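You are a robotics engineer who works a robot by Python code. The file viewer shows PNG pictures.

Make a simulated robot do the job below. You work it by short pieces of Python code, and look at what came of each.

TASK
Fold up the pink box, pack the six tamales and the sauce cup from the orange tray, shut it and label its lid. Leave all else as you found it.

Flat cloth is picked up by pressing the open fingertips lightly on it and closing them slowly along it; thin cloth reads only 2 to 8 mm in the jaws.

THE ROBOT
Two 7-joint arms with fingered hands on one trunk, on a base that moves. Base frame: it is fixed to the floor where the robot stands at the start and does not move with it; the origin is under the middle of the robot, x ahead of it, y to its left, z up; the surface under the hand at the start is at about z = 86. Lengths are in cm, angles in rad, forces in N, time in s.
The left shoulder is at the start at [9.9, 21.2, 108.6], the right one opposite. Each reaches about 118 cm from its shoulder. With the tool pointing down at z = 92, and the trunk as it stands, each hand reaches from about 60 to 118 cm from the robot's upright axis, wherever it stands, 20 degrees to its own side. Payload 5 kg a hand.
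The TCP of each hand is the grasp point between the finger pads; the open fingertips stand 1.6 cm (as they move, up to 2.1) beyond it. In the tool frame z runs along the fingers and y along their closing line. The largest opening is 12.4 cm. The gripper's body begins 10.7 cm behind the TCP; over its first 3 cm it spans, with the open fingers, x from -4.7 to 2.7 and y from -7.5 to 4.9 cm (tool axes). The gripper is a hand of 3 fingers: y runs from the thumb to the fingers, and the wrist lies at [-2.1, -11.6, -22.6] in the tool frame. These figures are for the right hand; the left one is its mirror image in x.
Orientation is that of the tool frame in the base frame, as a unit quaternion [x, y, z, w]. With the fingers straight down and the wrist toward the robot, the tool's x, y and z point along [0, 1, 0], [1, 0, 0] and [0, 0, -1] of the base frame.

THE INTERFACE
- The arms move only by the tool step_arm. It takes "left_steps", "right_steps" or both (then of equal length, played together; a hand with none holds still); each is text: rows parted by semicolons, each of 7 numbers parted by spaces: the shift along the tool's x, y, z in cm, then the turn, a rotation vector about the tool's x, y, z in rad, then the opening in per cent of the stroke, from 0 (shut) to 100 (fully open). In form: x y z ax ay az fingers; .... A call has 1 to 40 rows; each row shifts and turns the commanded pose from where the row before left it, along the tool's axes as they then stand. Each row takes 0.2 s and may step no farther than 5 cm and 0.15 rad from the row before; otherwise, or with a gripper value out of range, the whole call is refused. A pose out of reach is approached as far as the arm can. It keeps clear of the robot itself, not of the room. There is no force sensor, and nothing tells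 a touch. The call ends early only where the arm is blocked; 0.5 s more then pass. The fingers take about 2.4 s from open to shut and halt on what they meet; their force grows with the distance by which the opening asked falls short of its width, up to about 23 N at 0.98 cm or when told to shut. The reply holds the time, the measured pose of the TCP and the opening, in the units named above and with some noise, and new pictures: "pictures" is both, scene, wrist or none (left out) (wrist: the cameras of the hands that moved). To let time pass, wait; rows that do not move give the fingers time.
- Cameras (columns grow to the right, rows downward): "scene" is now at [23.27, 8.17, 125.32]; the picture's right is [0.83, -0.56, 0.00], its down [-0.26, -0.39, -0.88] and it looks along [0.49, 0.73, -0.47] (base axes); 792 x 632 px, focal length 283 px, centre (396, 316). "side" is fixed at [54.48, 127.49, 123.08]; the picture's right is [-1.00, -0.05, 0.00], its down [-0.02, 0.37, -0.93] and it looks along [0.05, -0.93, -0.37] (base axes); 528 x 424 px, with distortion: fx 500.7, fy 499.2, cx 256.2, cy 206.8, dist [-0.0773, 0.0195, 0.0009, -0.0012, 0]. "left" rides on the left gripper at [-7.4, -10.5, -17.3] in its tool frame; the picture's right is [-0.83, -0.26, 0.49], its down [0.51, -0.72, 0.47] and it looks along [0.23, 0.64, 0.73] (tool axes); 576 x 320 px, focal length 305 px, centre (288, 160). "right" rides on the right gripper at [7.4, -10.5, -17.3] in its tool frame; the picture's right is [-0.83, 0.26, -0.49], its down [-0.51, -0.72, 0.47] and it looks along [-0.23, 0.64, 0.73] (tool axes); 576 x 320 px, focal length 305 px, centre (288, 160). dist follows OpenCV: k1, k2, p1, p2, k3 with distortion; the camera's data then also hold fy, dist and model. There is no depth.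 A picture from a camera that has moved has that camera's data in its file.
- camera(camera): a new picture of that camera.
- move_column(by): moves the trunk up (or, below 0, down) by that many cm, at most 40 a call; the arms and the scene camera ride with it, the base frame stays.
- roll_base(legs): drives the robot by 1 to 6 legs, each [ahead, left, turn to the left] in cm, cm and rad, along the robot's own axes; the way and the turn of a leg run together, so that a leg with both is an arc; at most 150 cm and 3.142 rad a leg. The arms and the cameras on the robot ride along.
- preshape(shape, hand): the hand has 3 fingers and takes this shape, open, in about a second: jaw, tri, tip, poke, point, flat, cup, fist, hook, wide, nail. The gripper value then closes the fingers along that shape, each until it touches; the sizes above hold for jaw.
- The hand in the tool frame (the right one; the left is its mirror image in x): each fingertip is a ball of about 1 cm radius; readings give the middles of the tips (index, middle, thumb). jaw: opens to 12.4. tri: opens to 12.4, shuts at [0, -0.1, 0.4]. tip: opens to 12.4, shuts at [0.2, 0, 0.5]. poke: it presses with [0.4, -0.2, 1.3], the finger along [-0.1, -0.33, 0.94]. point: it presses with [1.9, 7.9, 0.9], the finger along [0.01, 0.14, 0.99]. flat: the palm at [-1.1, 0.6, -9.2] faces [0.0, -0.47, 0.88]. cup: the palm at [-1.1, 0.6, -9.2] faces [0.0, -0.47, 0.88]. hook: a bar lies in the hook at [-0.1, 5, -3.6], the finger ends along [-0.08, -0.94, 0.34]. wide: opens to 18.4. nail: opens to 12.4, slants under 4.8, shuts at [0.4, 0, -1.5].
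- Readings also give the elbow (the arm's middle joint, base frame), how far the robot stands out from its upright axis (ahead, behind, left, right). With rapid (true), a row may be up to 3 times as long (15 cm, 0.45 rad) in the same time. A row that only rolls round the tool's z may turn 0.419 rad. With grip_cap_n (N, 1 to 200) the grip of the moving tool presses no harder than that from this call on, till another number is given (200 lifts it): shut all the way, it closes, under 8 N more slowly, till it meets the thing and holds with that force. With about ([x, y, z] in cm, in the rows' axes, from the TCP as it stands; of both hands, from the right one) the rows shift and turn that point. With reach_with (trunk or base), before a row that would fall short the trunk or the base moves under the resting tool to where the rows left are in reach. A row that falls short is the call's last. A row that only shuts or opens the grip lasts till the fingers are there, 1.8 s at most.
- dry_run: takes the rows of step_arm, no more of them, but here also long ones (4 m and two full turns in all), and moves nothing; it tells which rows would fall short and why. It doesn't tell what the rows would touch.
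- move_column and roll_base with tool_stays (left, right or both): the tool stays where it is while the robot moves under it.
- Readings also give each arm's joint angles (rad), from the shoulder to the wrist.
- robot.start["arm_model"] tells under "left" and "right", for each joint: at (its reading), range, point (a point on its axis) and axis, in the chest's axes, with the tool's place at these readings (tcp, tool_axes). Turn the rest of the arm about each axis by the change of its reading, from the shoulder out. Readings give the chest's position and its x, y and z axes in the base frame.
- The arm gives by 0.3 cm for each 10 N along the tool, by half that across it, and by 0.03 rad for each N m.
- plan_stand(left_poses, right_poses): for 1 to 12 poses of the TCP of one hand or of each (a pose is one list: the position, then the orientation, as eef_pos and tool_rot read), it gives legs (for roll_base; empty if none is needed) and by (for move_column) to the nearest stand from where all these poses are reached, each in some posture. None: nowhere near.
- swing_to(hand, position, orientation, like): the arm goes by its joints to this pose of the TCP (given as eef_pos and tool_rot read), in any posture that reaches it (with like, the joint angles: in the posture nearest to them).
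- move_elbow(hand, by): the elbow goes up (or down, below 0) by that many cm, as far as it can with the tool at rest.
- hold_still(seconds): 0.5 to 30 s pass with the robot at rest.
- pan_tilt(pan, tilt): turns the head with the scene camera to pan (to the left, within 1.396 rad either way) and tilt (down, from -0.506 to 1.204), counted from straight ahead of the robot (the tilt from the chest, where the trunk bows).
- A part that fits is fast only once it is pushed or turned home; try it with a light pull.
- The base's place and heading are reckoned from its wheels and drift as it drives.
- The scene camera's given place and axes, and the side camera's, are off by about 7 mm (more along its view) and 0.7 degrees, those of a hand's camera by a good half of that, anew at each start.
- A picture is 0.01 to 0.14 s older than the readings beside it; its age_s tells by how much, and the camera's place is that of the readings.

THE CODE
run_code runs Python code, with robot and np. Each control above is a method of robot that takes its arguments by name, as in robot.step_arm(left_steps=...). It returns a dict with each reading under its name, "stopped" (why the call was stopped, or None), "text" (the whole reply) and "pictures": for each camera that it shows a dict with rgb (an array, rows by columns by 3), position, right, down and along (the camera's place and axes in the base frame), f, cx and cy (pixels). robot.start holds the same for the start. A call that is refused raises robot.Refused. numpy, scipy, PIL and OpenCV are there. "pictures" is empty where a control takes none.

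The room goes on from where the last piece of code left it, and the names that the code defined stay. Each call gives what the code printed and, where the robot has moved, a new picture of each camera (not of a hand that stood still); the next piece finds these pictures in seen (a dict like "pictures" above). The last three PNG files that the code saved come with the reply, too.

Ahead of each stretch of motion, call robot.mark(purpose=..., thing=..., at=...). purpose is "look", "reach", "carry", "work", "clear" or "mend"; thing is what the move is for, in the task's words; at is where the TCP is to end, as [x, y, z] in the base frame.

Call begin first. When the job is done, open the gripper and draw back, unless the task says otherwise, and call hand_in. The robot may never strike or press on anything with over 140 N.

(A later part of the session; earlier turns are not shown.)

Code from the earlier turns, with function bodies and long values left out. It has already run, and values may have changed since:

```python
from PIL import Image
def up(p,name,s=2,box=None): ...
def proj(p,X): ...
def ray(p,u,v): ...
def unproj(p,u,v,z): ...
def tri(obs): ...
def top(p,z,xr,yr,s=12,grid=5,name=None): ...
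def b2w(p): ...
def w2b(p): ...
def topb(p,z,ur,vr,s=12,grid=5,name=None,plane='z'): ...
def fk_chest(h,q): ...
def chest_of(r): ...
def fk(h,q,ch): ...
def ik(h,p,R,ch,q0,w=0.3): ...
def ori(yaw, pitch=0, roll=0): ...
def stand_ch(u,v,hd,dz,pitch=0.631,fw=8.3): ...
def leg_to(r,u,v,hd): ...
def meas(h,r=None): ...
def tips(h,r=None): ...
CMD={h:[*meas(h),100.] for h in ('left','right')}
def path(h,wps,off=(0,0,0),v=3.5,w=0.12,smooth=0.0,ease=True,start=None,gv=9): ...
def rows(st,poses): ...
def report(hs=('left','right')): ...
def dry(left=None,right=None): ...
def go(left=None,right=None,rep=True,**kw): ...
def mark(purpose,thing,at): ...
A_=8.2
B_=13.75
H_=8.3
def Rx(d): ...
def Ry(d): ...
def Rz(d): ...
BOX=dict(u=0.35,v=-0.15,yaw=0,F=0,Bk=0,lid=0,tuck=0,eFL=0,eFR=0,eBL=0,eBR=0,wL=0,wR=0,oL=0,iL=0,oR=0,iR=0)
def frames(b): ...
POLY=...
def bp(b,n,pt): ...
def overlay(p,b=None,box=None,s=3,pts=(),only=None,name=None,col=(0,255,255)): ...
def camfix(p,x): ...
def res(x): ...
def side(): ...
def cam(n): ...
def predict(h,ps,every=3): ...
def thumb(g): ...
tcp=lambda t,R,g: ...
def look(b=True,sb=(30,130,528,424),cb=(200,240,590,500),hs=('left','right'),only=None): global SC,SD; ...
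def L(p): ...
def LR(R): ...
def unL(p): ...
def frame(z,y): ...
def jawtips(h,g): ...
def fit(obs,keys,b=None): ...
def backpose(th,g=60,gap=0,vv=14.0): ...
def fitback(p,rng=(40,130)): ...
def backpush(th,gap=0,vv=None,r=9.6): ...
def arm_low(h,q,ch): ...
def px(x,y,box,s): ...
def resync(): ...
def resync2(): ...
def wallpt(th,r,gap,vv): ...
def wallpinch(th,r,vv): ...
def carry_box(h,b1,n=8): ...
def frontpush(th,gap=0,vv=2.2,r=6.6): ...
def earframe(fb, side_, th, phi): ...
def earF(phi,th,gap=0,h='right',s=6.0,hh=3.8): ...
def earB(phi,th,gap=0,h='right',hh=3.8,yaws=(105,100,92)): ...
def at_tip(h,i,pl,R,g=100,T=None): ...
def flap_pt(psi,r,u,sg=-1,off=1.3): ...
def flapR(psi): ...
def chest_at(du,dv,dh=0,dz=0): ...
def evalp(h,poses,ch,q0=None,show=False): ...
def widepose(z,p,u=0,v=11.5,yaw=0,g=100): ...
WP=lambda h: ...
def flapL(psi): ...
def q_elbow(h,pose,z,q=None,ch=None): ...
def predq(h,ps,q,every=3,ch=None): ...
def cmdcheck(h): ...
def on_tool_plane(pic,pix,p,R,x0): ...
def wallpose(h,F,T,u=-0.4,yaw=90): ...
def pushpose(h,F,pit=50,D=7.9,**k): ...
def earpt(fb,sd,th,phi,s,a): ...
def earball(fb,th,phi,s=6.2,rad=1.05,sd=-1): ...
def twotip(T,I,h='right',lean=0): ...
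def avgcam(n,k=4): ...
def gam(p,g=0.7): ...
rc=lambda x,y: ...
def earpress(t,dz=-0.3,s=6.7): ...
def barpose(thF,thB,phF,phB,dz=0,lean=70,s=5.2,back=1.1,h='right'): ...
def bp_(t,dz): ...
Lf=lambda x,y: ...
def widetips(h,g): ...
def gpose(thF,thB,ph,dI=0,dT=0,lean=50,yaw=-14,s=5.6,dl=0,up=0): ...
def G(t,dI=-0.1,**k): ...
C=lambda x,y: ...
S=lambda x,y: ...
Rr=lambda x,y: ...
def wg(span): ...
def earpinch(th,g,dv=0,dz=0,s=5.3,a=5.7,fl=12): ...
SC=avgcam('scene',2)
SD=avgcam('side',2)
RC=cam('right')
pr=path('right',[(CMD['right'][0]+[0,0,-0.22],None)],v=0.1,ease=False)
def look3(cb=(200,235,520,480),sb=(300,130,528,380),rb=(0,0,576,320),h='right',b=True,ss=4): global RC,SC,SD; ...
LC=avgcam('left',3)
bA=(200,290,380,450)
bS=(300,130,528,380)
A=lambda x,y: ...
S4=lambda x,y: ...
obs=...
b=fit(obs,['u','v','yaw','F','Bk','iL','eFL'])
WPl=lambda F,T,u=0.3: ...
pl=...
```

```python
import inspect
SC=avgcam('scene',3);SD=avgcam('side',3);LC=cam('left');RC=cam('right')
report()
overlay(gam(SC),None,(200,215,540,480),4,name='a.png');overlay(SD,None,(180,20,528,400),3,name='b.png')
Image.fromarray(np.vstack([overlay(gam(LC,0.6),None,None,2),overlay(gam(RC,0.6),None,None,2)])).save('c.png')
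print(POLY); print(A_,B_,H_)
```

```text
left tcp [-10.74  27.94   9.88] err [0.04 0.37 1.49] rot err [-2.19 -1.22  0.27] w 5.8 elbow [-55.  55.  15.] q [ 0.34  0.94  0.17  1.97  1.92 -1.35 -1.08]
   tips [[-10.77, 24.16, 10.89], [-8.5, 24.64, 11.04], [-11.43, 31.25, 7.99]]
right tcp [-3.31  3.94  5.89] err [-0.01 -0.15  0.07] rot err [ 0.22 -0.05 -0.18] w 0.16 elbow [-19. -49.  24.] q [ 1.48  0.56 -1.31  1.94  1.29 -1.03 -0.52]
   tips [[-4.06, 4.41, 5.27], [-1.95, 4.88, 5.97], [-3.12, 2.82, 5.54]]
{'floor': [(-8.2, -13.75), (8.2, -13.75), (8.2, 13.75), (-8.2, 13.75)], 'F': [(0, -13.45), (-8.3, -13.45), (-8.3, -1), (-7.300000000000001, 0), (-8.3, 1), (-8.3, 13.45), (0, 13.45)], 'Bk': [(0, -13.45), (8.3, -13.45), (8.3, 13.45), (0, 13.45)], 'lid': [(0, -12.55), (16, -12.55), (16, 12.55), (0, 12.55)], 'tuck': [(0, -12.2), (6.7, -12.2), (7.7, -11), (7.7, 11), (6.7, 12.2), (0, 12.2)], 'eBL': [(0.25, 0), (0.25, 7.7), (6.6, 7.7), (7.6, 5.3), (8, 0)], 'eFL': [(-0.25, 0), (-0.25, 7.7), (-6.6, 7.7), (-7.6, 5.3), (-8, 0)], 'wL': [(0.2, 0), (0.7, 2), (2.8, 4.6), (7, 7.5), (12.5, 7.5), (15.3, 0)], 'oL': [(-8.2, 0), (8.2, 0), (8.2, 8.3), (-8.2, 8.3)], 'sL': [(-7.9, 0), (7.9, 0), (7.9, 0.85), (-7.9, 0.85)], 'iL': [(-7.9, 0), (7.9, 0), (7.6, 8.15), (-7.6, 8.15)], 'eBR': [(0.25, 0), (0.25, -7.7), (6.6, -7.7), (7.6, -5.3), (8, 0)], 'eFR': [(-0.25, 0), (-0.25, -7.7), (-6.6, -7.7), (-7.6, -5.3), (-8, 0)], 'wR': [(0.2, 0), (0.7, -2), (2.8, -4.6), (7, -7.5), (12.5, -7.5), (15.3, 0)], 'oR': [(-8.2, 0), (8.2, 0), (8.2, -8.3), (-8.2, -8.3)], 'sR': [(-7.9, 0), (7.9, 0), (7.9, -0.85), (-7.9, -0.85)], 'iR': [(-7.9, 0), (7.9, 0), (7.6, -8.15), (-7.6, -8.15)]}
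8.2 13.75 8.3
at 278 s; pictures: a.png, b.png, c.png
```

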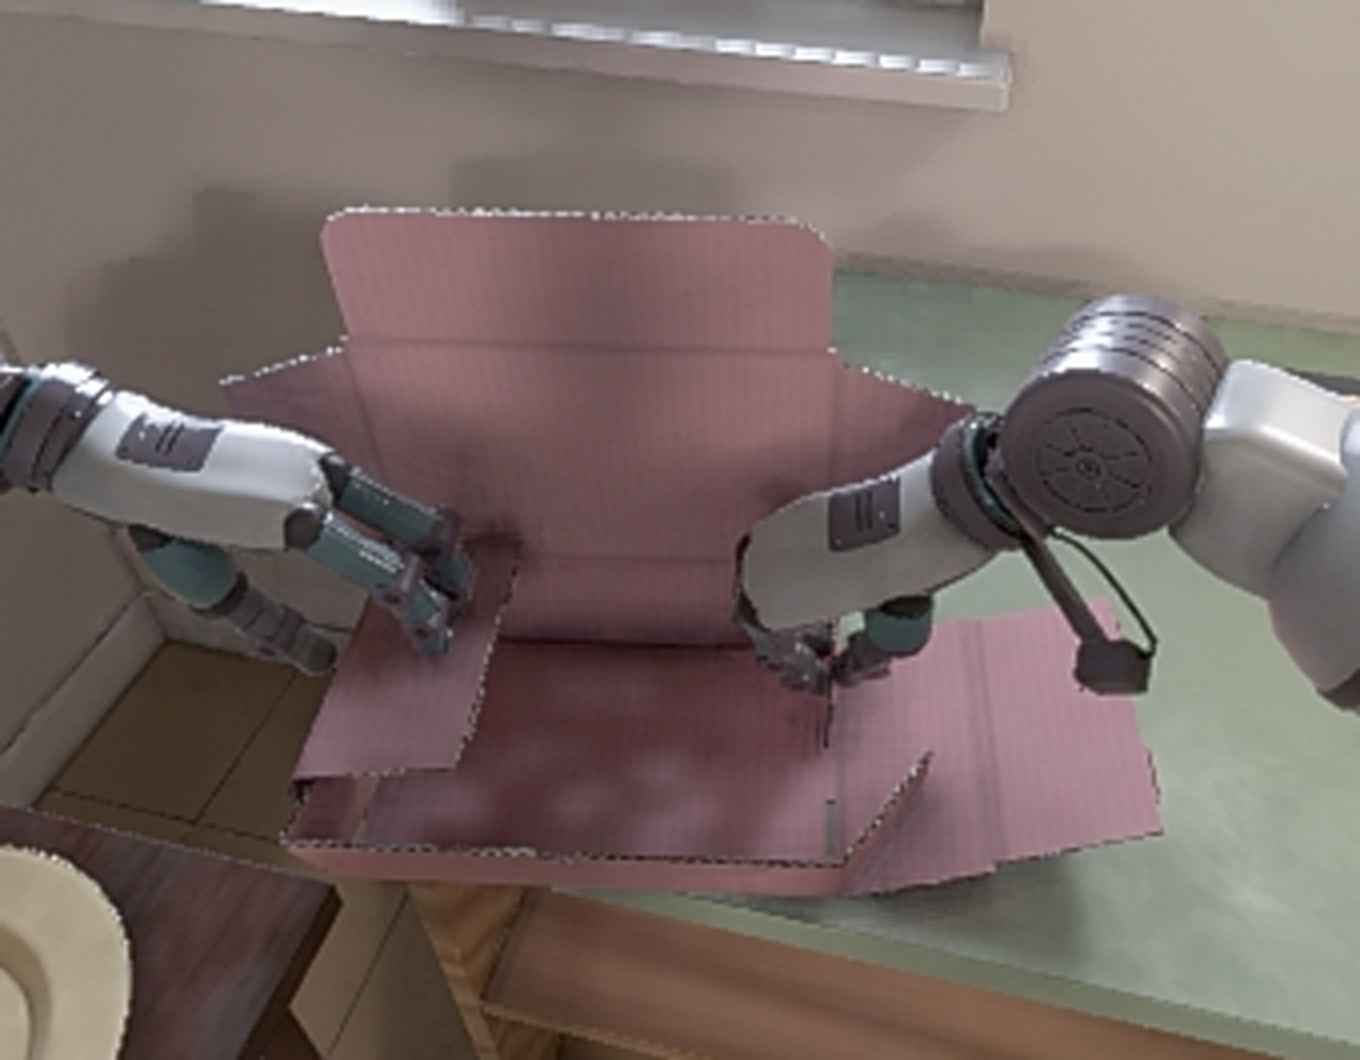

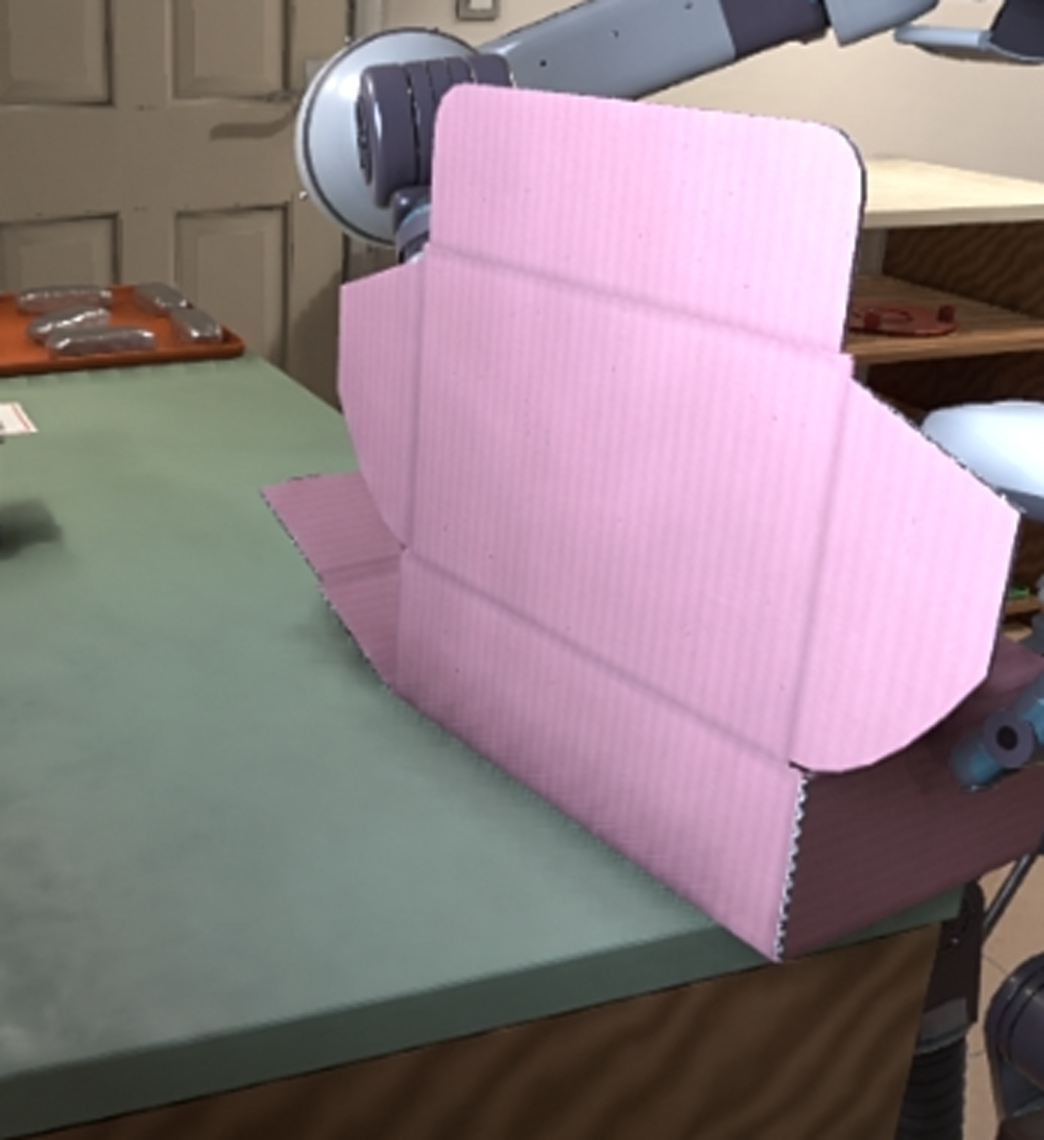

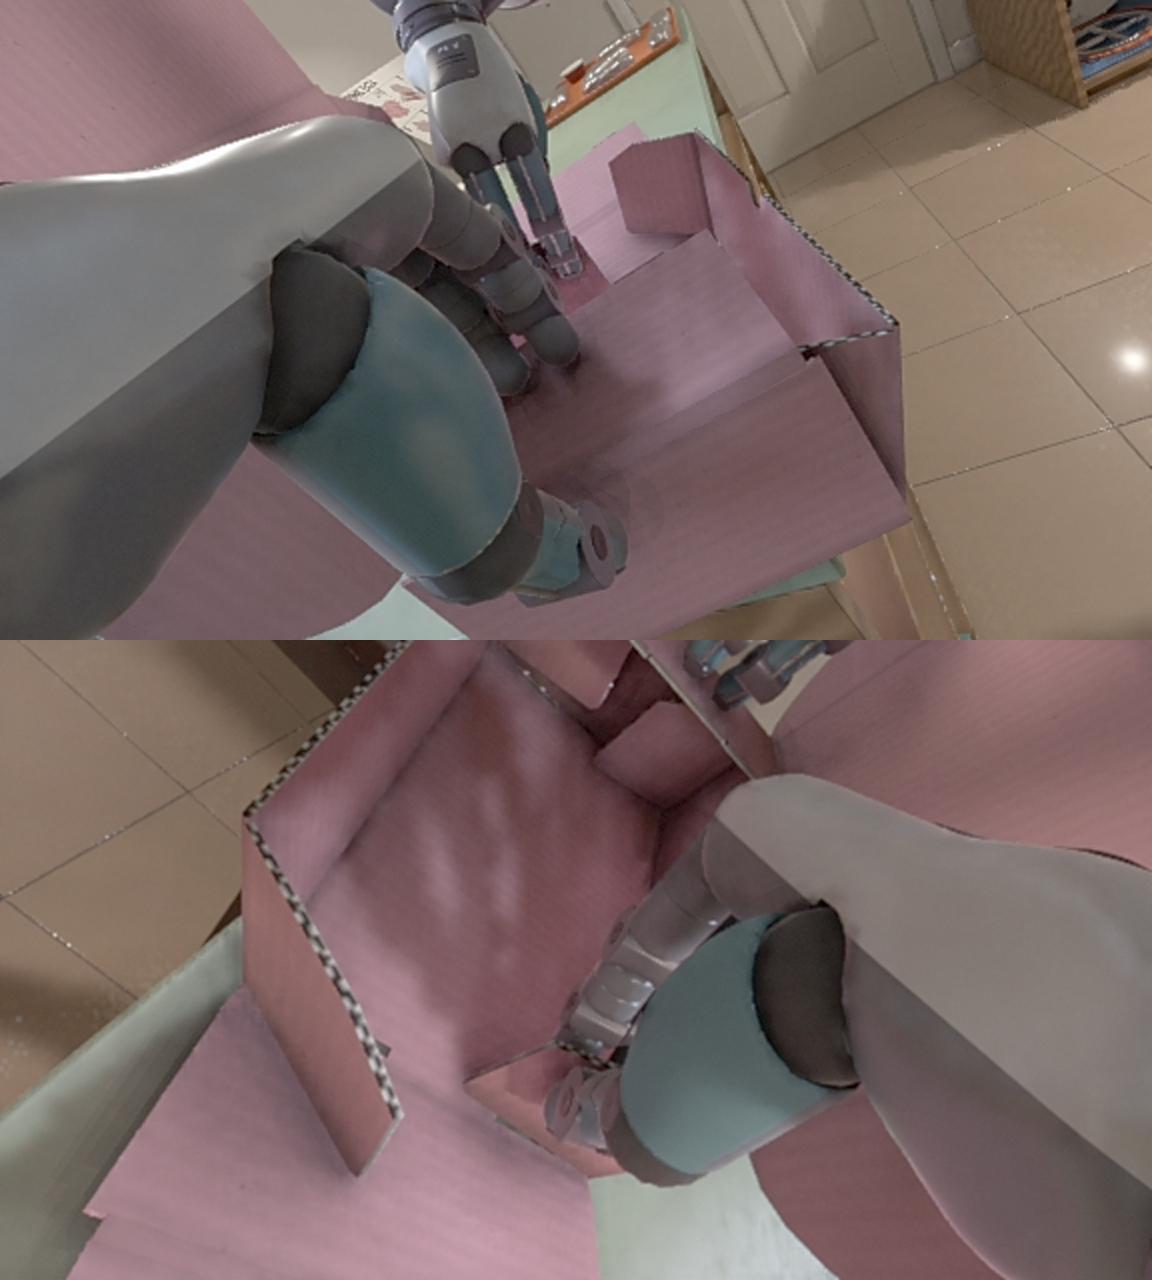

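```python
SD=avgcam('side',6);LC=avgcam('left',4);RC=avgcam('right',4)
overlay(gam(SD,0.7),None,(410,255,528,355),10,name='a.png')
overlay(gam(LC,0.6),None,(340,90,480,290),6,name='b.png')
overlay(gam(RC,0.5),None,(220,0,420,130),6,name='c.png')
print([unL(t).round(2) for t in tips('left')],[unL(t).round(2) for t in tips('right')])
print(unL(CMD['left'][0]),CMD['left'][2],unL(CMD['right'][0]))
```

```text
[array([-0.39,  8.15, 10.89]), array([ 1.92,  8.16, 11.04]), array([ 0.42, 15.22,  7.99])] [array([  2.12, -12.56,   5.27]), array([  4.28, -12.53,   5.97]), array([  2.72, -14.3 ,   5.54])]
[ 0.3  11.49  8.39] 45.824713411807245 [  2.79 -13.03   5.82]
at 278 s; pictures: a.png, b.png, c.png
```

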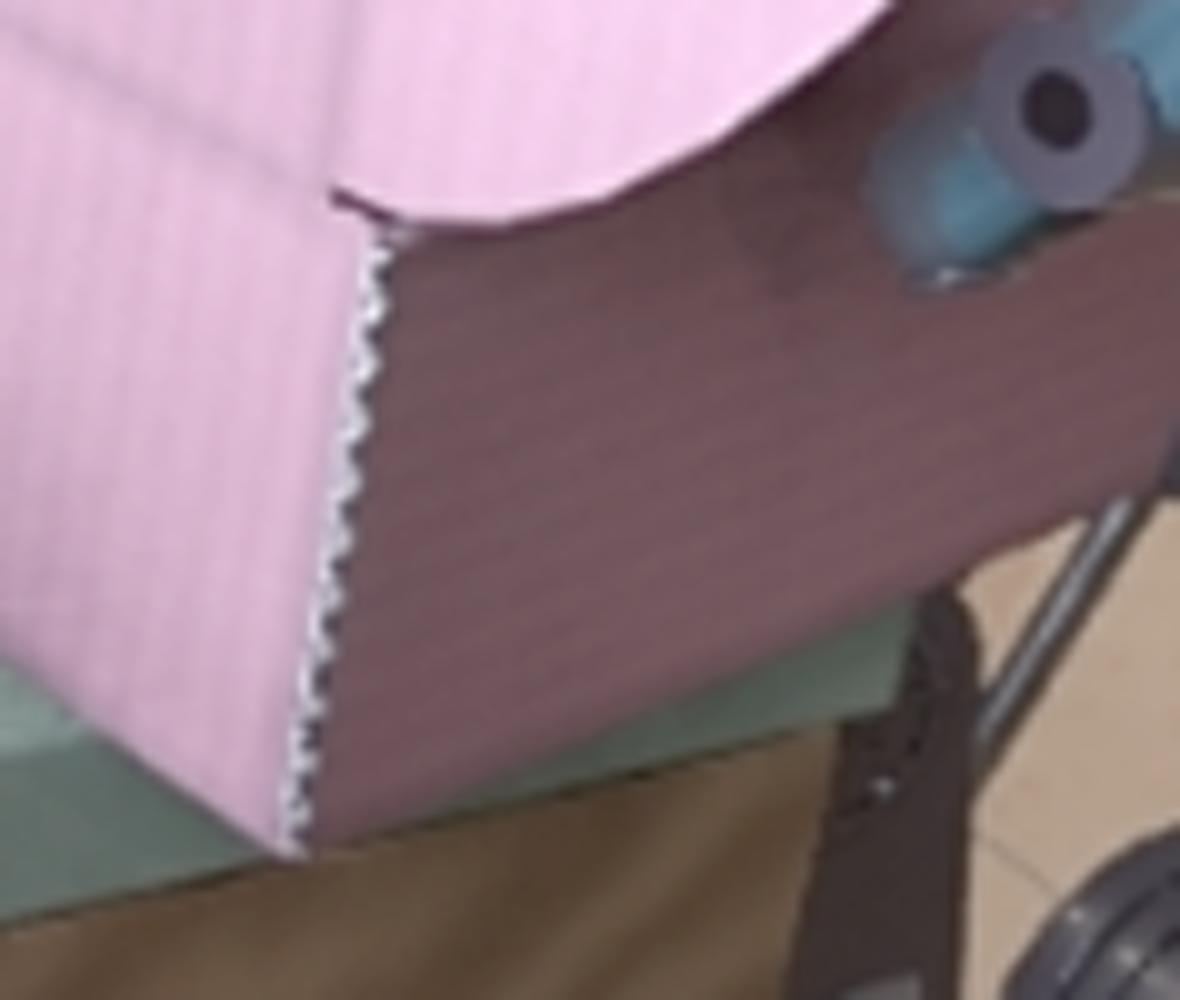

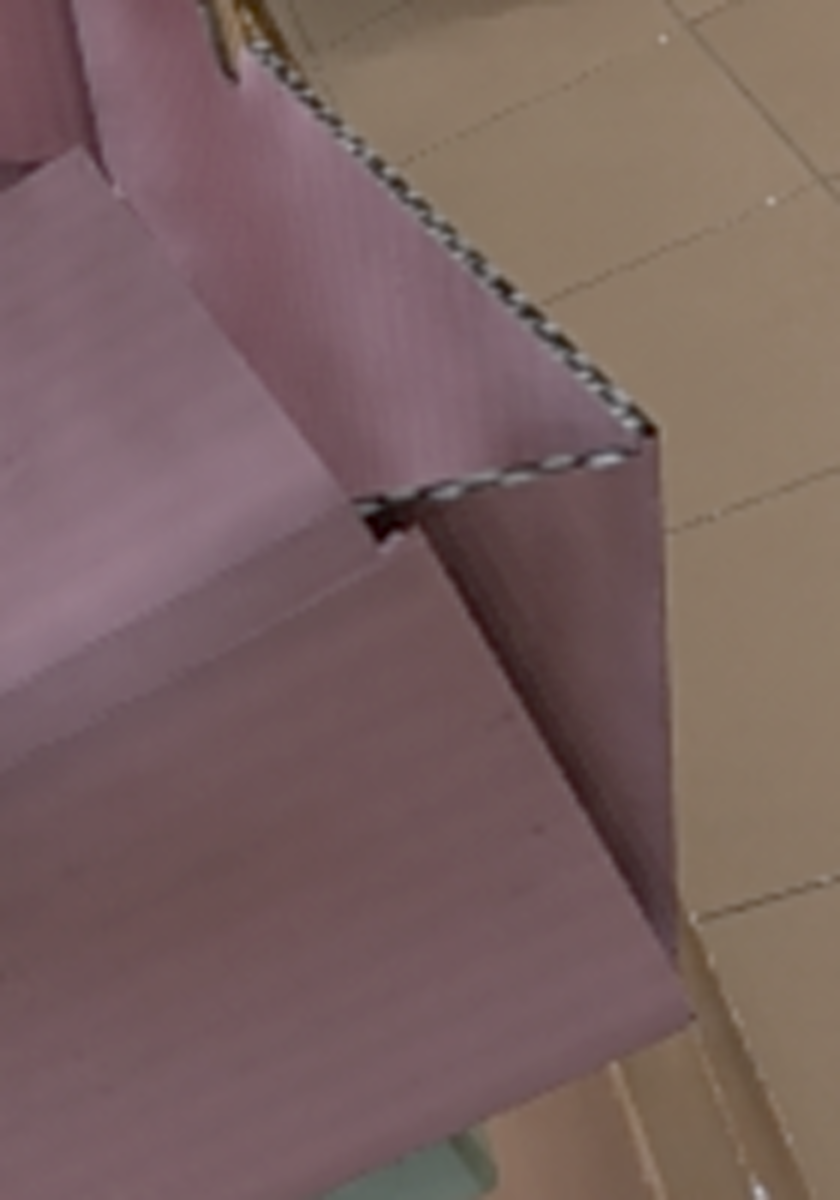

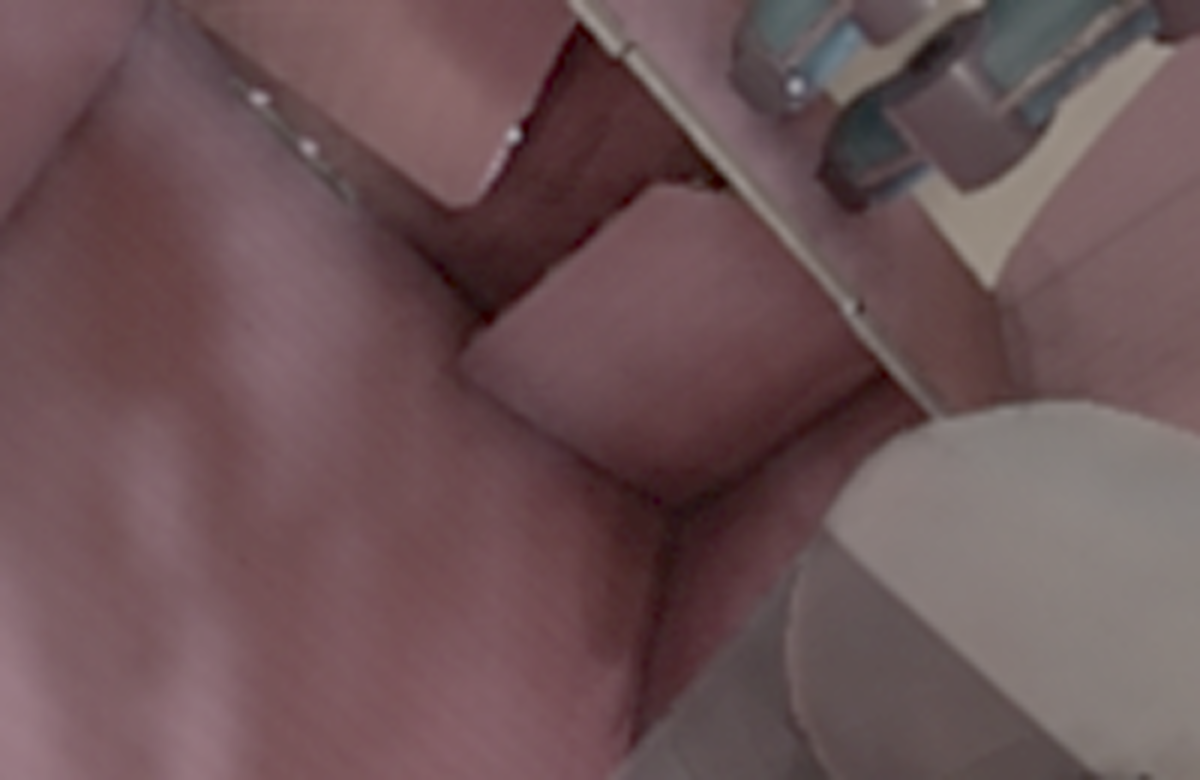

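```python
wp=WPl((6.15,9.85),(-0.6,7.06))
mark('mend','pink box: left wall pressed against the ears',wp[0])
go(left=path('left',[wp],v=0.3,w=0.03,gv=2,ease=False))
print([unL(t).round(2) for t in tips('left')])
p,R,g=CMD['right']
mark('clear','pink box: back right ear',p)
go(right=[[p,R,8],[p,R,14],[p,R,14],[p,R,14]])
print([unL(t).round(2) for t in tips('left')])
BOX['iL']=85
look3(sb=(230,30,528,380),ss=3)
```

```text
left tcp [-10.57  27.68   9.93] err [0.12 0.49 1.04] rot err [-1.7  -0.5   0.11] w 5.34 elbow [-55.  54.  14.] q [ 0.34  0.93  0.16  1.96  1.94 -1.36 -1.08]
   tips [[-10.82, 24.24, 11.02], [-8.4, 24.73, 11.12], [-11.26, 30.83, 8.03]]
[array([-0.43,  8.24, 11.02]), array([ 2.04,  8.22, 11.12]), array([ 0.5 , 14.78,  8.03])]
right tcp [-3.29  4.06  5.76] err [ 0.01 -0.03 -0.06] rot err [ 0.25  0.29 -0.17] w 2.71 elbow [-19. -49.  23.] q [ 1.48  0.56 -1.31  1.94  1.3  -1.03 -0.53]
   tips [[-4.41, 6.17, 5.11], [-2.11, 6.61, 5.73], [-2.84, 1.78, 5.44]]
[array([-0.33,  8.09, 10.86]), array([ 2.1 ,  7.87, 11.13]), array([ 0.52, 14.79,  8.07])]
at 281 s; pictures: scene, right, left, side, a.png, b.png, c.png
```

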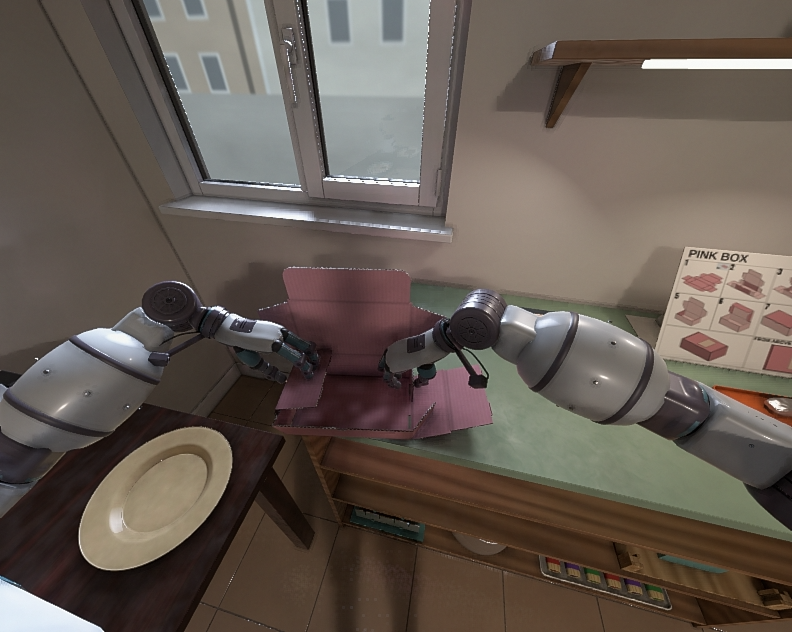

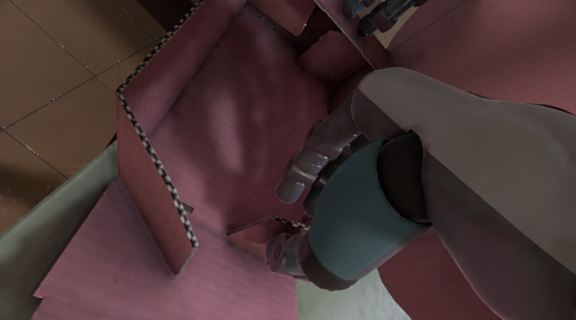

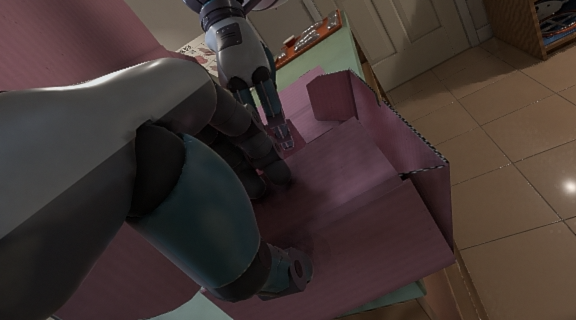

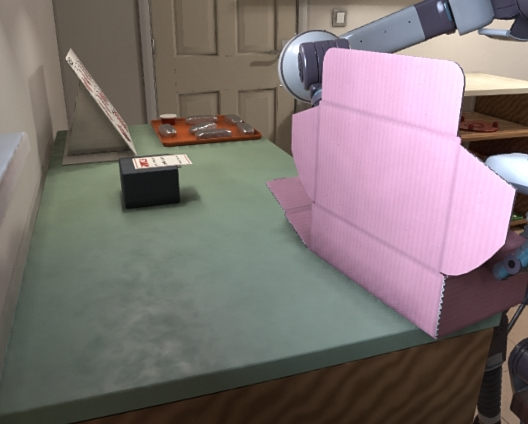

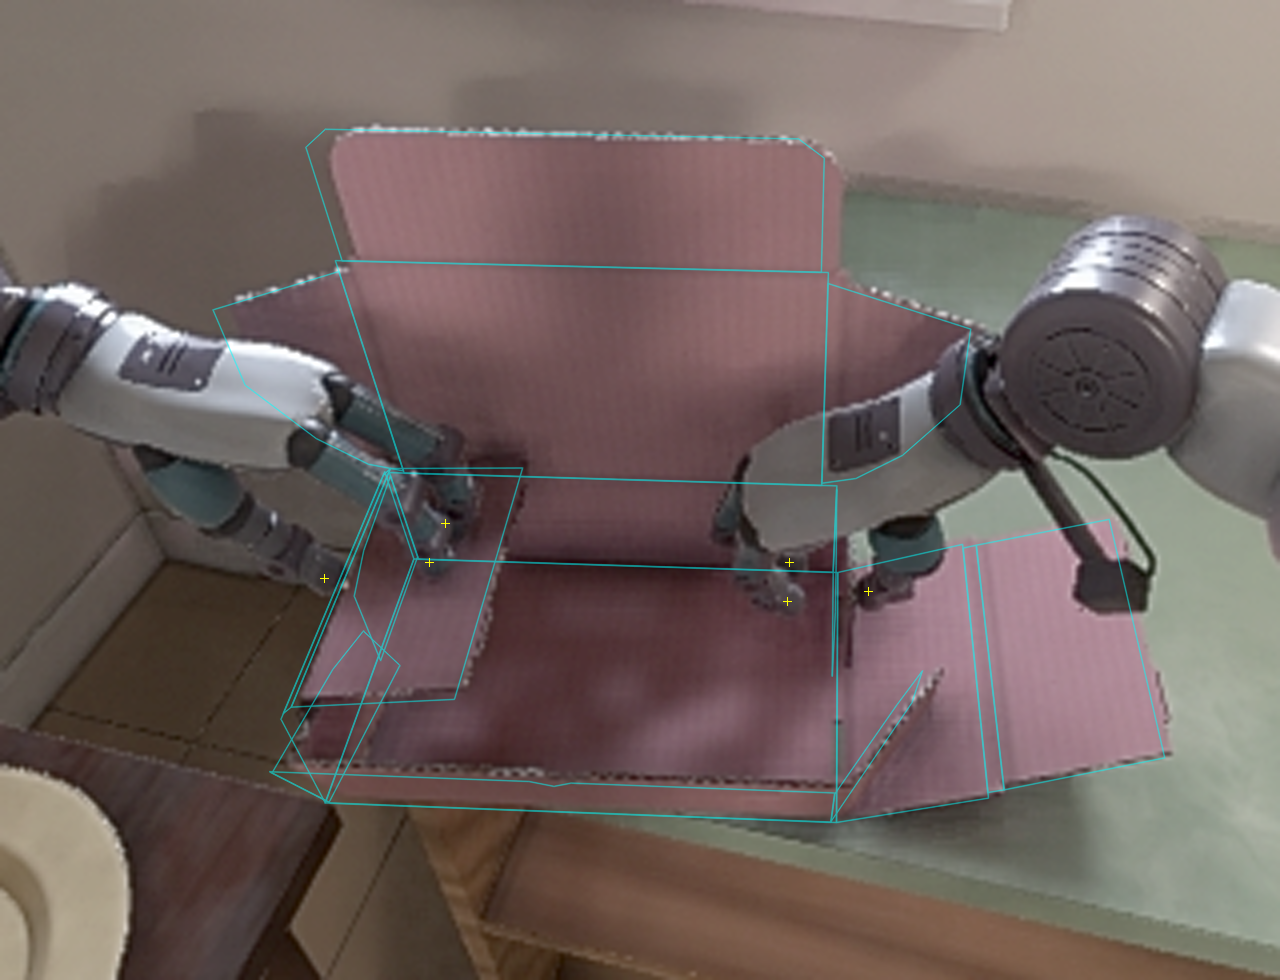

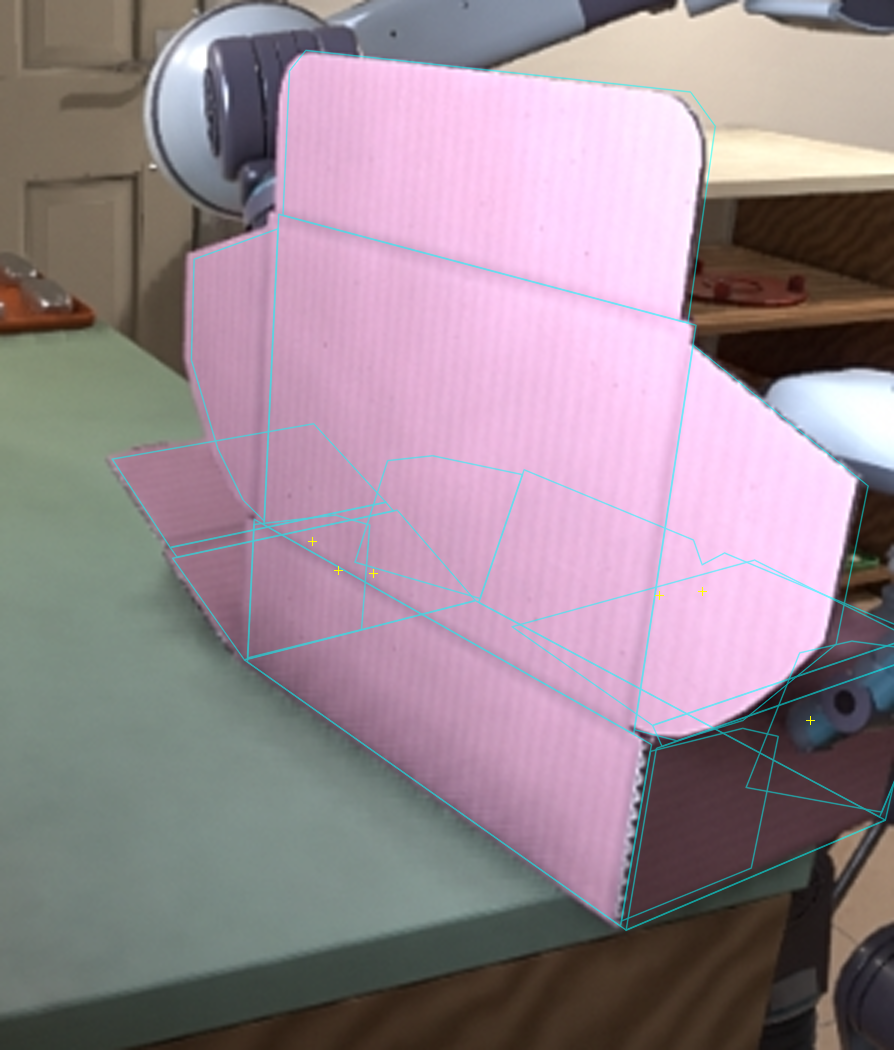

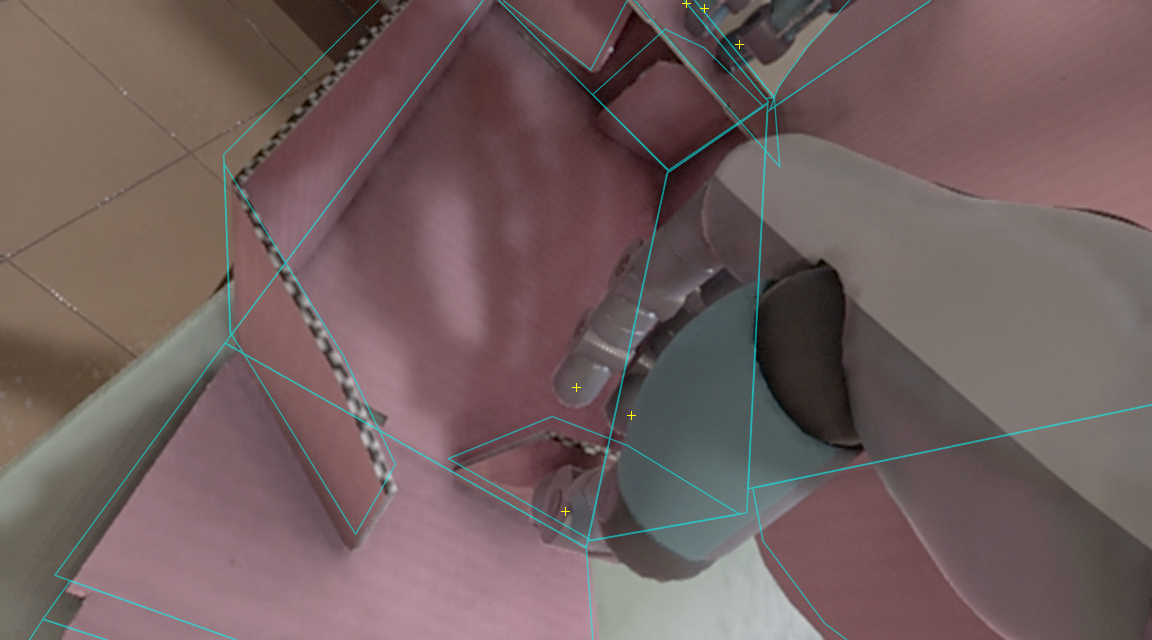

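```python
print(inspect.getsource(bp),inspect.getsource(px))
cb=(200,235);sb=(230,30)
def pxx(x,y,o,s,off=(0,0)): return ((x+0.5)/s-0.5+o[0]-off[0],(y+0.5)/s-0.5+o[1]-off[1])
ro=(1.5,1.9)
obs=[(SC,('F',-8.3,-13.45),pxx(843,785,cb,4)),(SC,('F',-8.3,13.45),pxx(297,765,cb,4)),(SC,('lid',16,-12.55),pxx(843,272,cb,4)),(SC,('lid',16,12.55),pxx(350,262,cb,4)),
(SC,('eFR',-6.6,-7.7),pxx(943,670,cb,4)),
(RC,('F',-8.3,-13.45),pxx(237,182,(0,0),2,ro)),(RC,('eFR',-6.6,-7.7),pxx(394,490,(0,0),2,ro)),(RC,('eFR',-0.25,-7.7),pxx(352,548,(0,0),2,ro)),(RC,('floor',8.2,13.45),pxx(672,172,(0,0),2,ro)),
(SD,('floor',8.3,13.75),pxx(620,925,sb,3)),(SD,('lid',16,-12.55),pxx(270,213,sb,3)),(SD,('lid',16,12.55),pxx(690,325,sb,3)),(SD,('Bk',0,-13.45),pxx(243,657,sb,3))]
f_=fit(obs,['u','v','yaw','F','Bk','eFR'])
OLDBOX=dict(BOX);B2=dict(BOX,**f_)
for p,m,q in obs: print(m,(proj(p,b2w(bp(B2,*m)))-q).round(1))
```

```text
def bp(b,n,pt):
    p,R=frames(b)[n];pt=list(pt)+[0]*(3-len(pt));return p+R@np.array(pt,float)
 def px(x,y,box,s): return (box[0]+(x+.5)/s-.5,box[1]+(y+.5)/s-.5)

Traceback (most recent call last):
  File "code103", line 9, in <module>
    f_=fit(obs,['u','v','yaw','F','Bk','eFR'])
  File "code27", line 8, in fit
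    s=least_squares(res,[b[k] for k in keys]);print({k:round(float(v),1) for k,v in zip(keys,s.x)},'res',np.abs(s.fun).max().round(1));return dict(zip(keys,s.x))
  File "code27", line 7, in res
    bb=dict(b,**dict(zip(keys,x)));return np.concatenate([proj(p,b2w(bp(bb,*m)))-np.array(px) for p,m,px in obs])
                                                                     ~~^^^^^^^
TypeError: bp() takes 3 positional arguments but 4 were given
at 281 s; pictures: none, as the robot has not moved
```

```python
obs=[(p,(m[0],m[1:]),q) for p,m,q in obs]
f_=fit(obs,['u','v','yaw','F','Bk','eFR'])
OLDBOX=dict(BOX);B2=dict(BOX,**f_)
for p,m,q in obs: print(m,(proj(p,b2w(bp(B2,*m)))-q).round(1))
def earp(fb,sd,th,phi,g,dv=0,dz=0,s=4.8,a=5.5,fl=12):
    o,A_e,d,m=earframe(fb,sd,th,phi);c=o+A_e*a+d*s
    f=np.radians(fl);z=-A_e*np.cos(f)-d*np.sin(f);R=frame(z,m)
    return L(c+m*dv+np.array([0,0,dz])-R@np.array([0,-0.05,0.45])),LR(R),g
```

```text
{'u': -8.7, 'v': 15.9, 'yaw': 12.0, 'F': 75.1, 'Bk': 90.1, 'eFR': 54.3} res 4.7
('F', (-8.3, -13.45)) [-0.2 -0.2]
('F', (-8.3, 13.45)) [-4.7 -0. ]
('lid', (16, -12.55)) [-2.3 -0.4]
('lid', (16, 12.55)) [-2.2 -0.6]
('eFR', (-6.6, -7.7)) [-3.4 -0.7]
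('F', (-8.3, -13.45)) [-1.4 -2.9]
('eFR', (-6.6, -7.7)) [2.6 2. ]
('eFR', (-0.25, -7.7)) [-1.2  2.6]
('floor', (8.2, 13.45)) [-1.8  3.1]
('floor', (8.3, 13.75)) [-0.   0.3]
('lid', (16, -12.55)) [0.7 0. ]
('lid', (16, 12.55)) [-0.9 -0.6]
('Bk', (0, -13.45)) [0.3 0.8]
at 281 s; pictures: none, as the robot has not moved
```

```python
BOX.update(f_);BOX['v']=15.85;BOX['eBL']=100;BOX['eBR']=85
p,R,g=CMD['right']
tgt=earp(-1,-1,75,54.5,22)
zt=tgt[1][:,2]
wps=[(p-R[:,2]*5.0,R,18),(tgt[0]-zt*5.0,tgt[1],22),tgt]
ps=path('right',wps,v=2.6,w=0.11,smooth=0.5)
print(len(ps));predict('right',ps);dry(right=ps)
for q_ in ps: print([unL(q_[0]+q_[1]@t).round(1).tolist() for t in widetips('right',q_[2])])
```

```text
12
0 [-3.5  4.1  6.6] [ 1.49  0.56 -1.31  1.95  1.3  -1.04 -0.52] e 0.00 m 0.56 bulb,elb,wr [ -8. -21.  27.] [-19. -49.  24.] [-4. -8. 29.]
3 [-5.5  3.  10.9] [ 1.51  0.6  -1.27  2.04  1.29 -1.07 -0.36] e 0.00 m 0.47 bulb,elb,wr [-10. -23.  30.] [-20. -51.  26.] [-7. -9. 33.]
6 [-9.  -0.  11.5] [ 1.42  0.71 -1.2   2.2   1.15 -1.04 -0.01] e 0.00 m 0.32 bulb,elb,wr [-14. -27.  30.] [-24. -56.  24.] [-12. -14.  33.]
9 [-11.2  -1.6   9.4] [ 1.32  0.77 -1.18  2.27  1.01 -1.01  0.21] e 0.00 m 0.24 bulb,elb,wr [-18. -29.  27.] [-27. -58.  22.] [-15. -16.  30.]
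11 [-11.   -1.3   6.9] [ 1.29  0.76 -1.2   2.25  0.97 -0.98  0.2 ] e 0.00 m 0.27 bulb,elb,wr [-18. -29.  25.] [-28. -58.  21.] [-15. -16.  27.]
right 12 every row is in reach
right fingertips at the last pose, as now bent (base frame): [[38.5, 45.4, 92.7], [40.9, 45.3, 92.8], [39.1, 40.8, 92.2]]
[[2.0, -10.3, 6.0], [4.4, -10.4, 6.5], [2.6, -15.1, 6.3]]
[[1.7, -10.1, 7.6], [4.0, -10.2, 8.1], [2.2, -15.2, 7.9]]
[[1.0, -10.1, 9.5], [3.3, -10.2, 10.0], [1.5, -15.5, 9.9]]
[[0.1, -10.5, 10.3], [2.4, -10.8, 10.8], [0.1, -16.1, 10.5]]
[[-1.0, -11.1, 10.7], [1.3, -11.6, 11.0], [-1.5, -16.8, 10.6]]
[[-2.1, -11.8, 11.0], [0.1, -12.5, 11.3], [-3.2, -17.5, 10.7]]
[[-3.2, -12.4, 11.3], [-1.0, -13.4, 11.5], [-4.8, -18.1, 10.8]]
[[-4.3, -13.2, 11.5], [-2.2, -14.3, 11.7], [-6.5, -18.8, 10.9]]
[[-5.0, -13.7, 11.2], [-3.0, -15.0, 11.3], [-7.7, -19.1, 10.5]]
[[-5.1, -13.6, 9.4], [-3.1, -14.9, 9.4], [-7.8, -19.1, 8.6]]
[[-4.9, -13.4, 7.7], [-2.9, -14.7, 7.7], [-7.7, -18.9, 7.0]]
[[-4.8, -13.3, 6.9], [-2.8, -14.6, 6.9], [-7.6, -18.8, 6.1]]
at 281 s; pictures: scene, side
```

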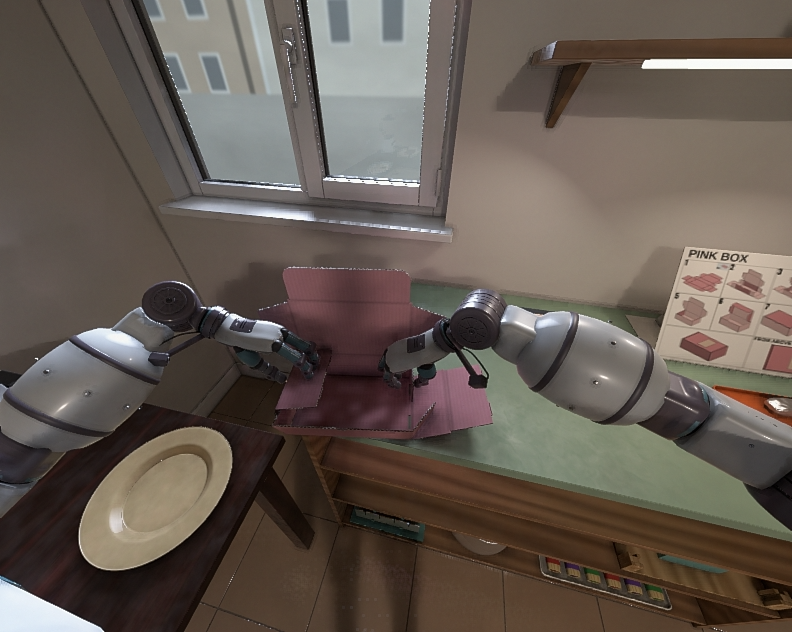

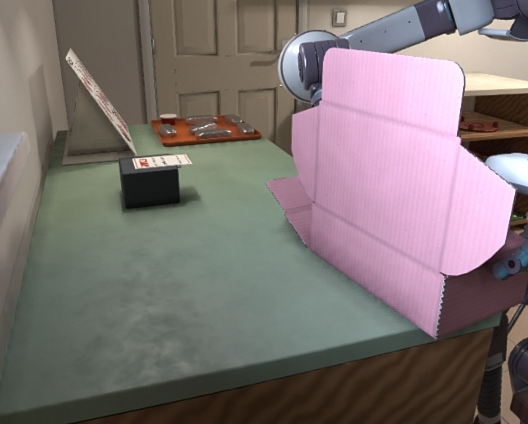

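```python
mark('reach','pink box: front right ear',tgt[0])
go(right=ps)
look3(sb=(230,30,528,380),ss=3)
```

```text
right tcp [-11.08  -1.4    6.81] err [-0.05 -0.13 -0.12] rot err [ 0.24  0.05 -0.14] w 4.01 elbow [-28. -57.  21.] q [ 1.29  0.77 -1.2   2.25  0.97 -0.97  0.2 ]
   tips [[-10.75, 1.69, 6.81], [-8.57, 0.87, 6.81], [-12.24, -4.14, 6.06]]
at 284 s; pictures: scene, right, side, a.png, b.png, c.png
```

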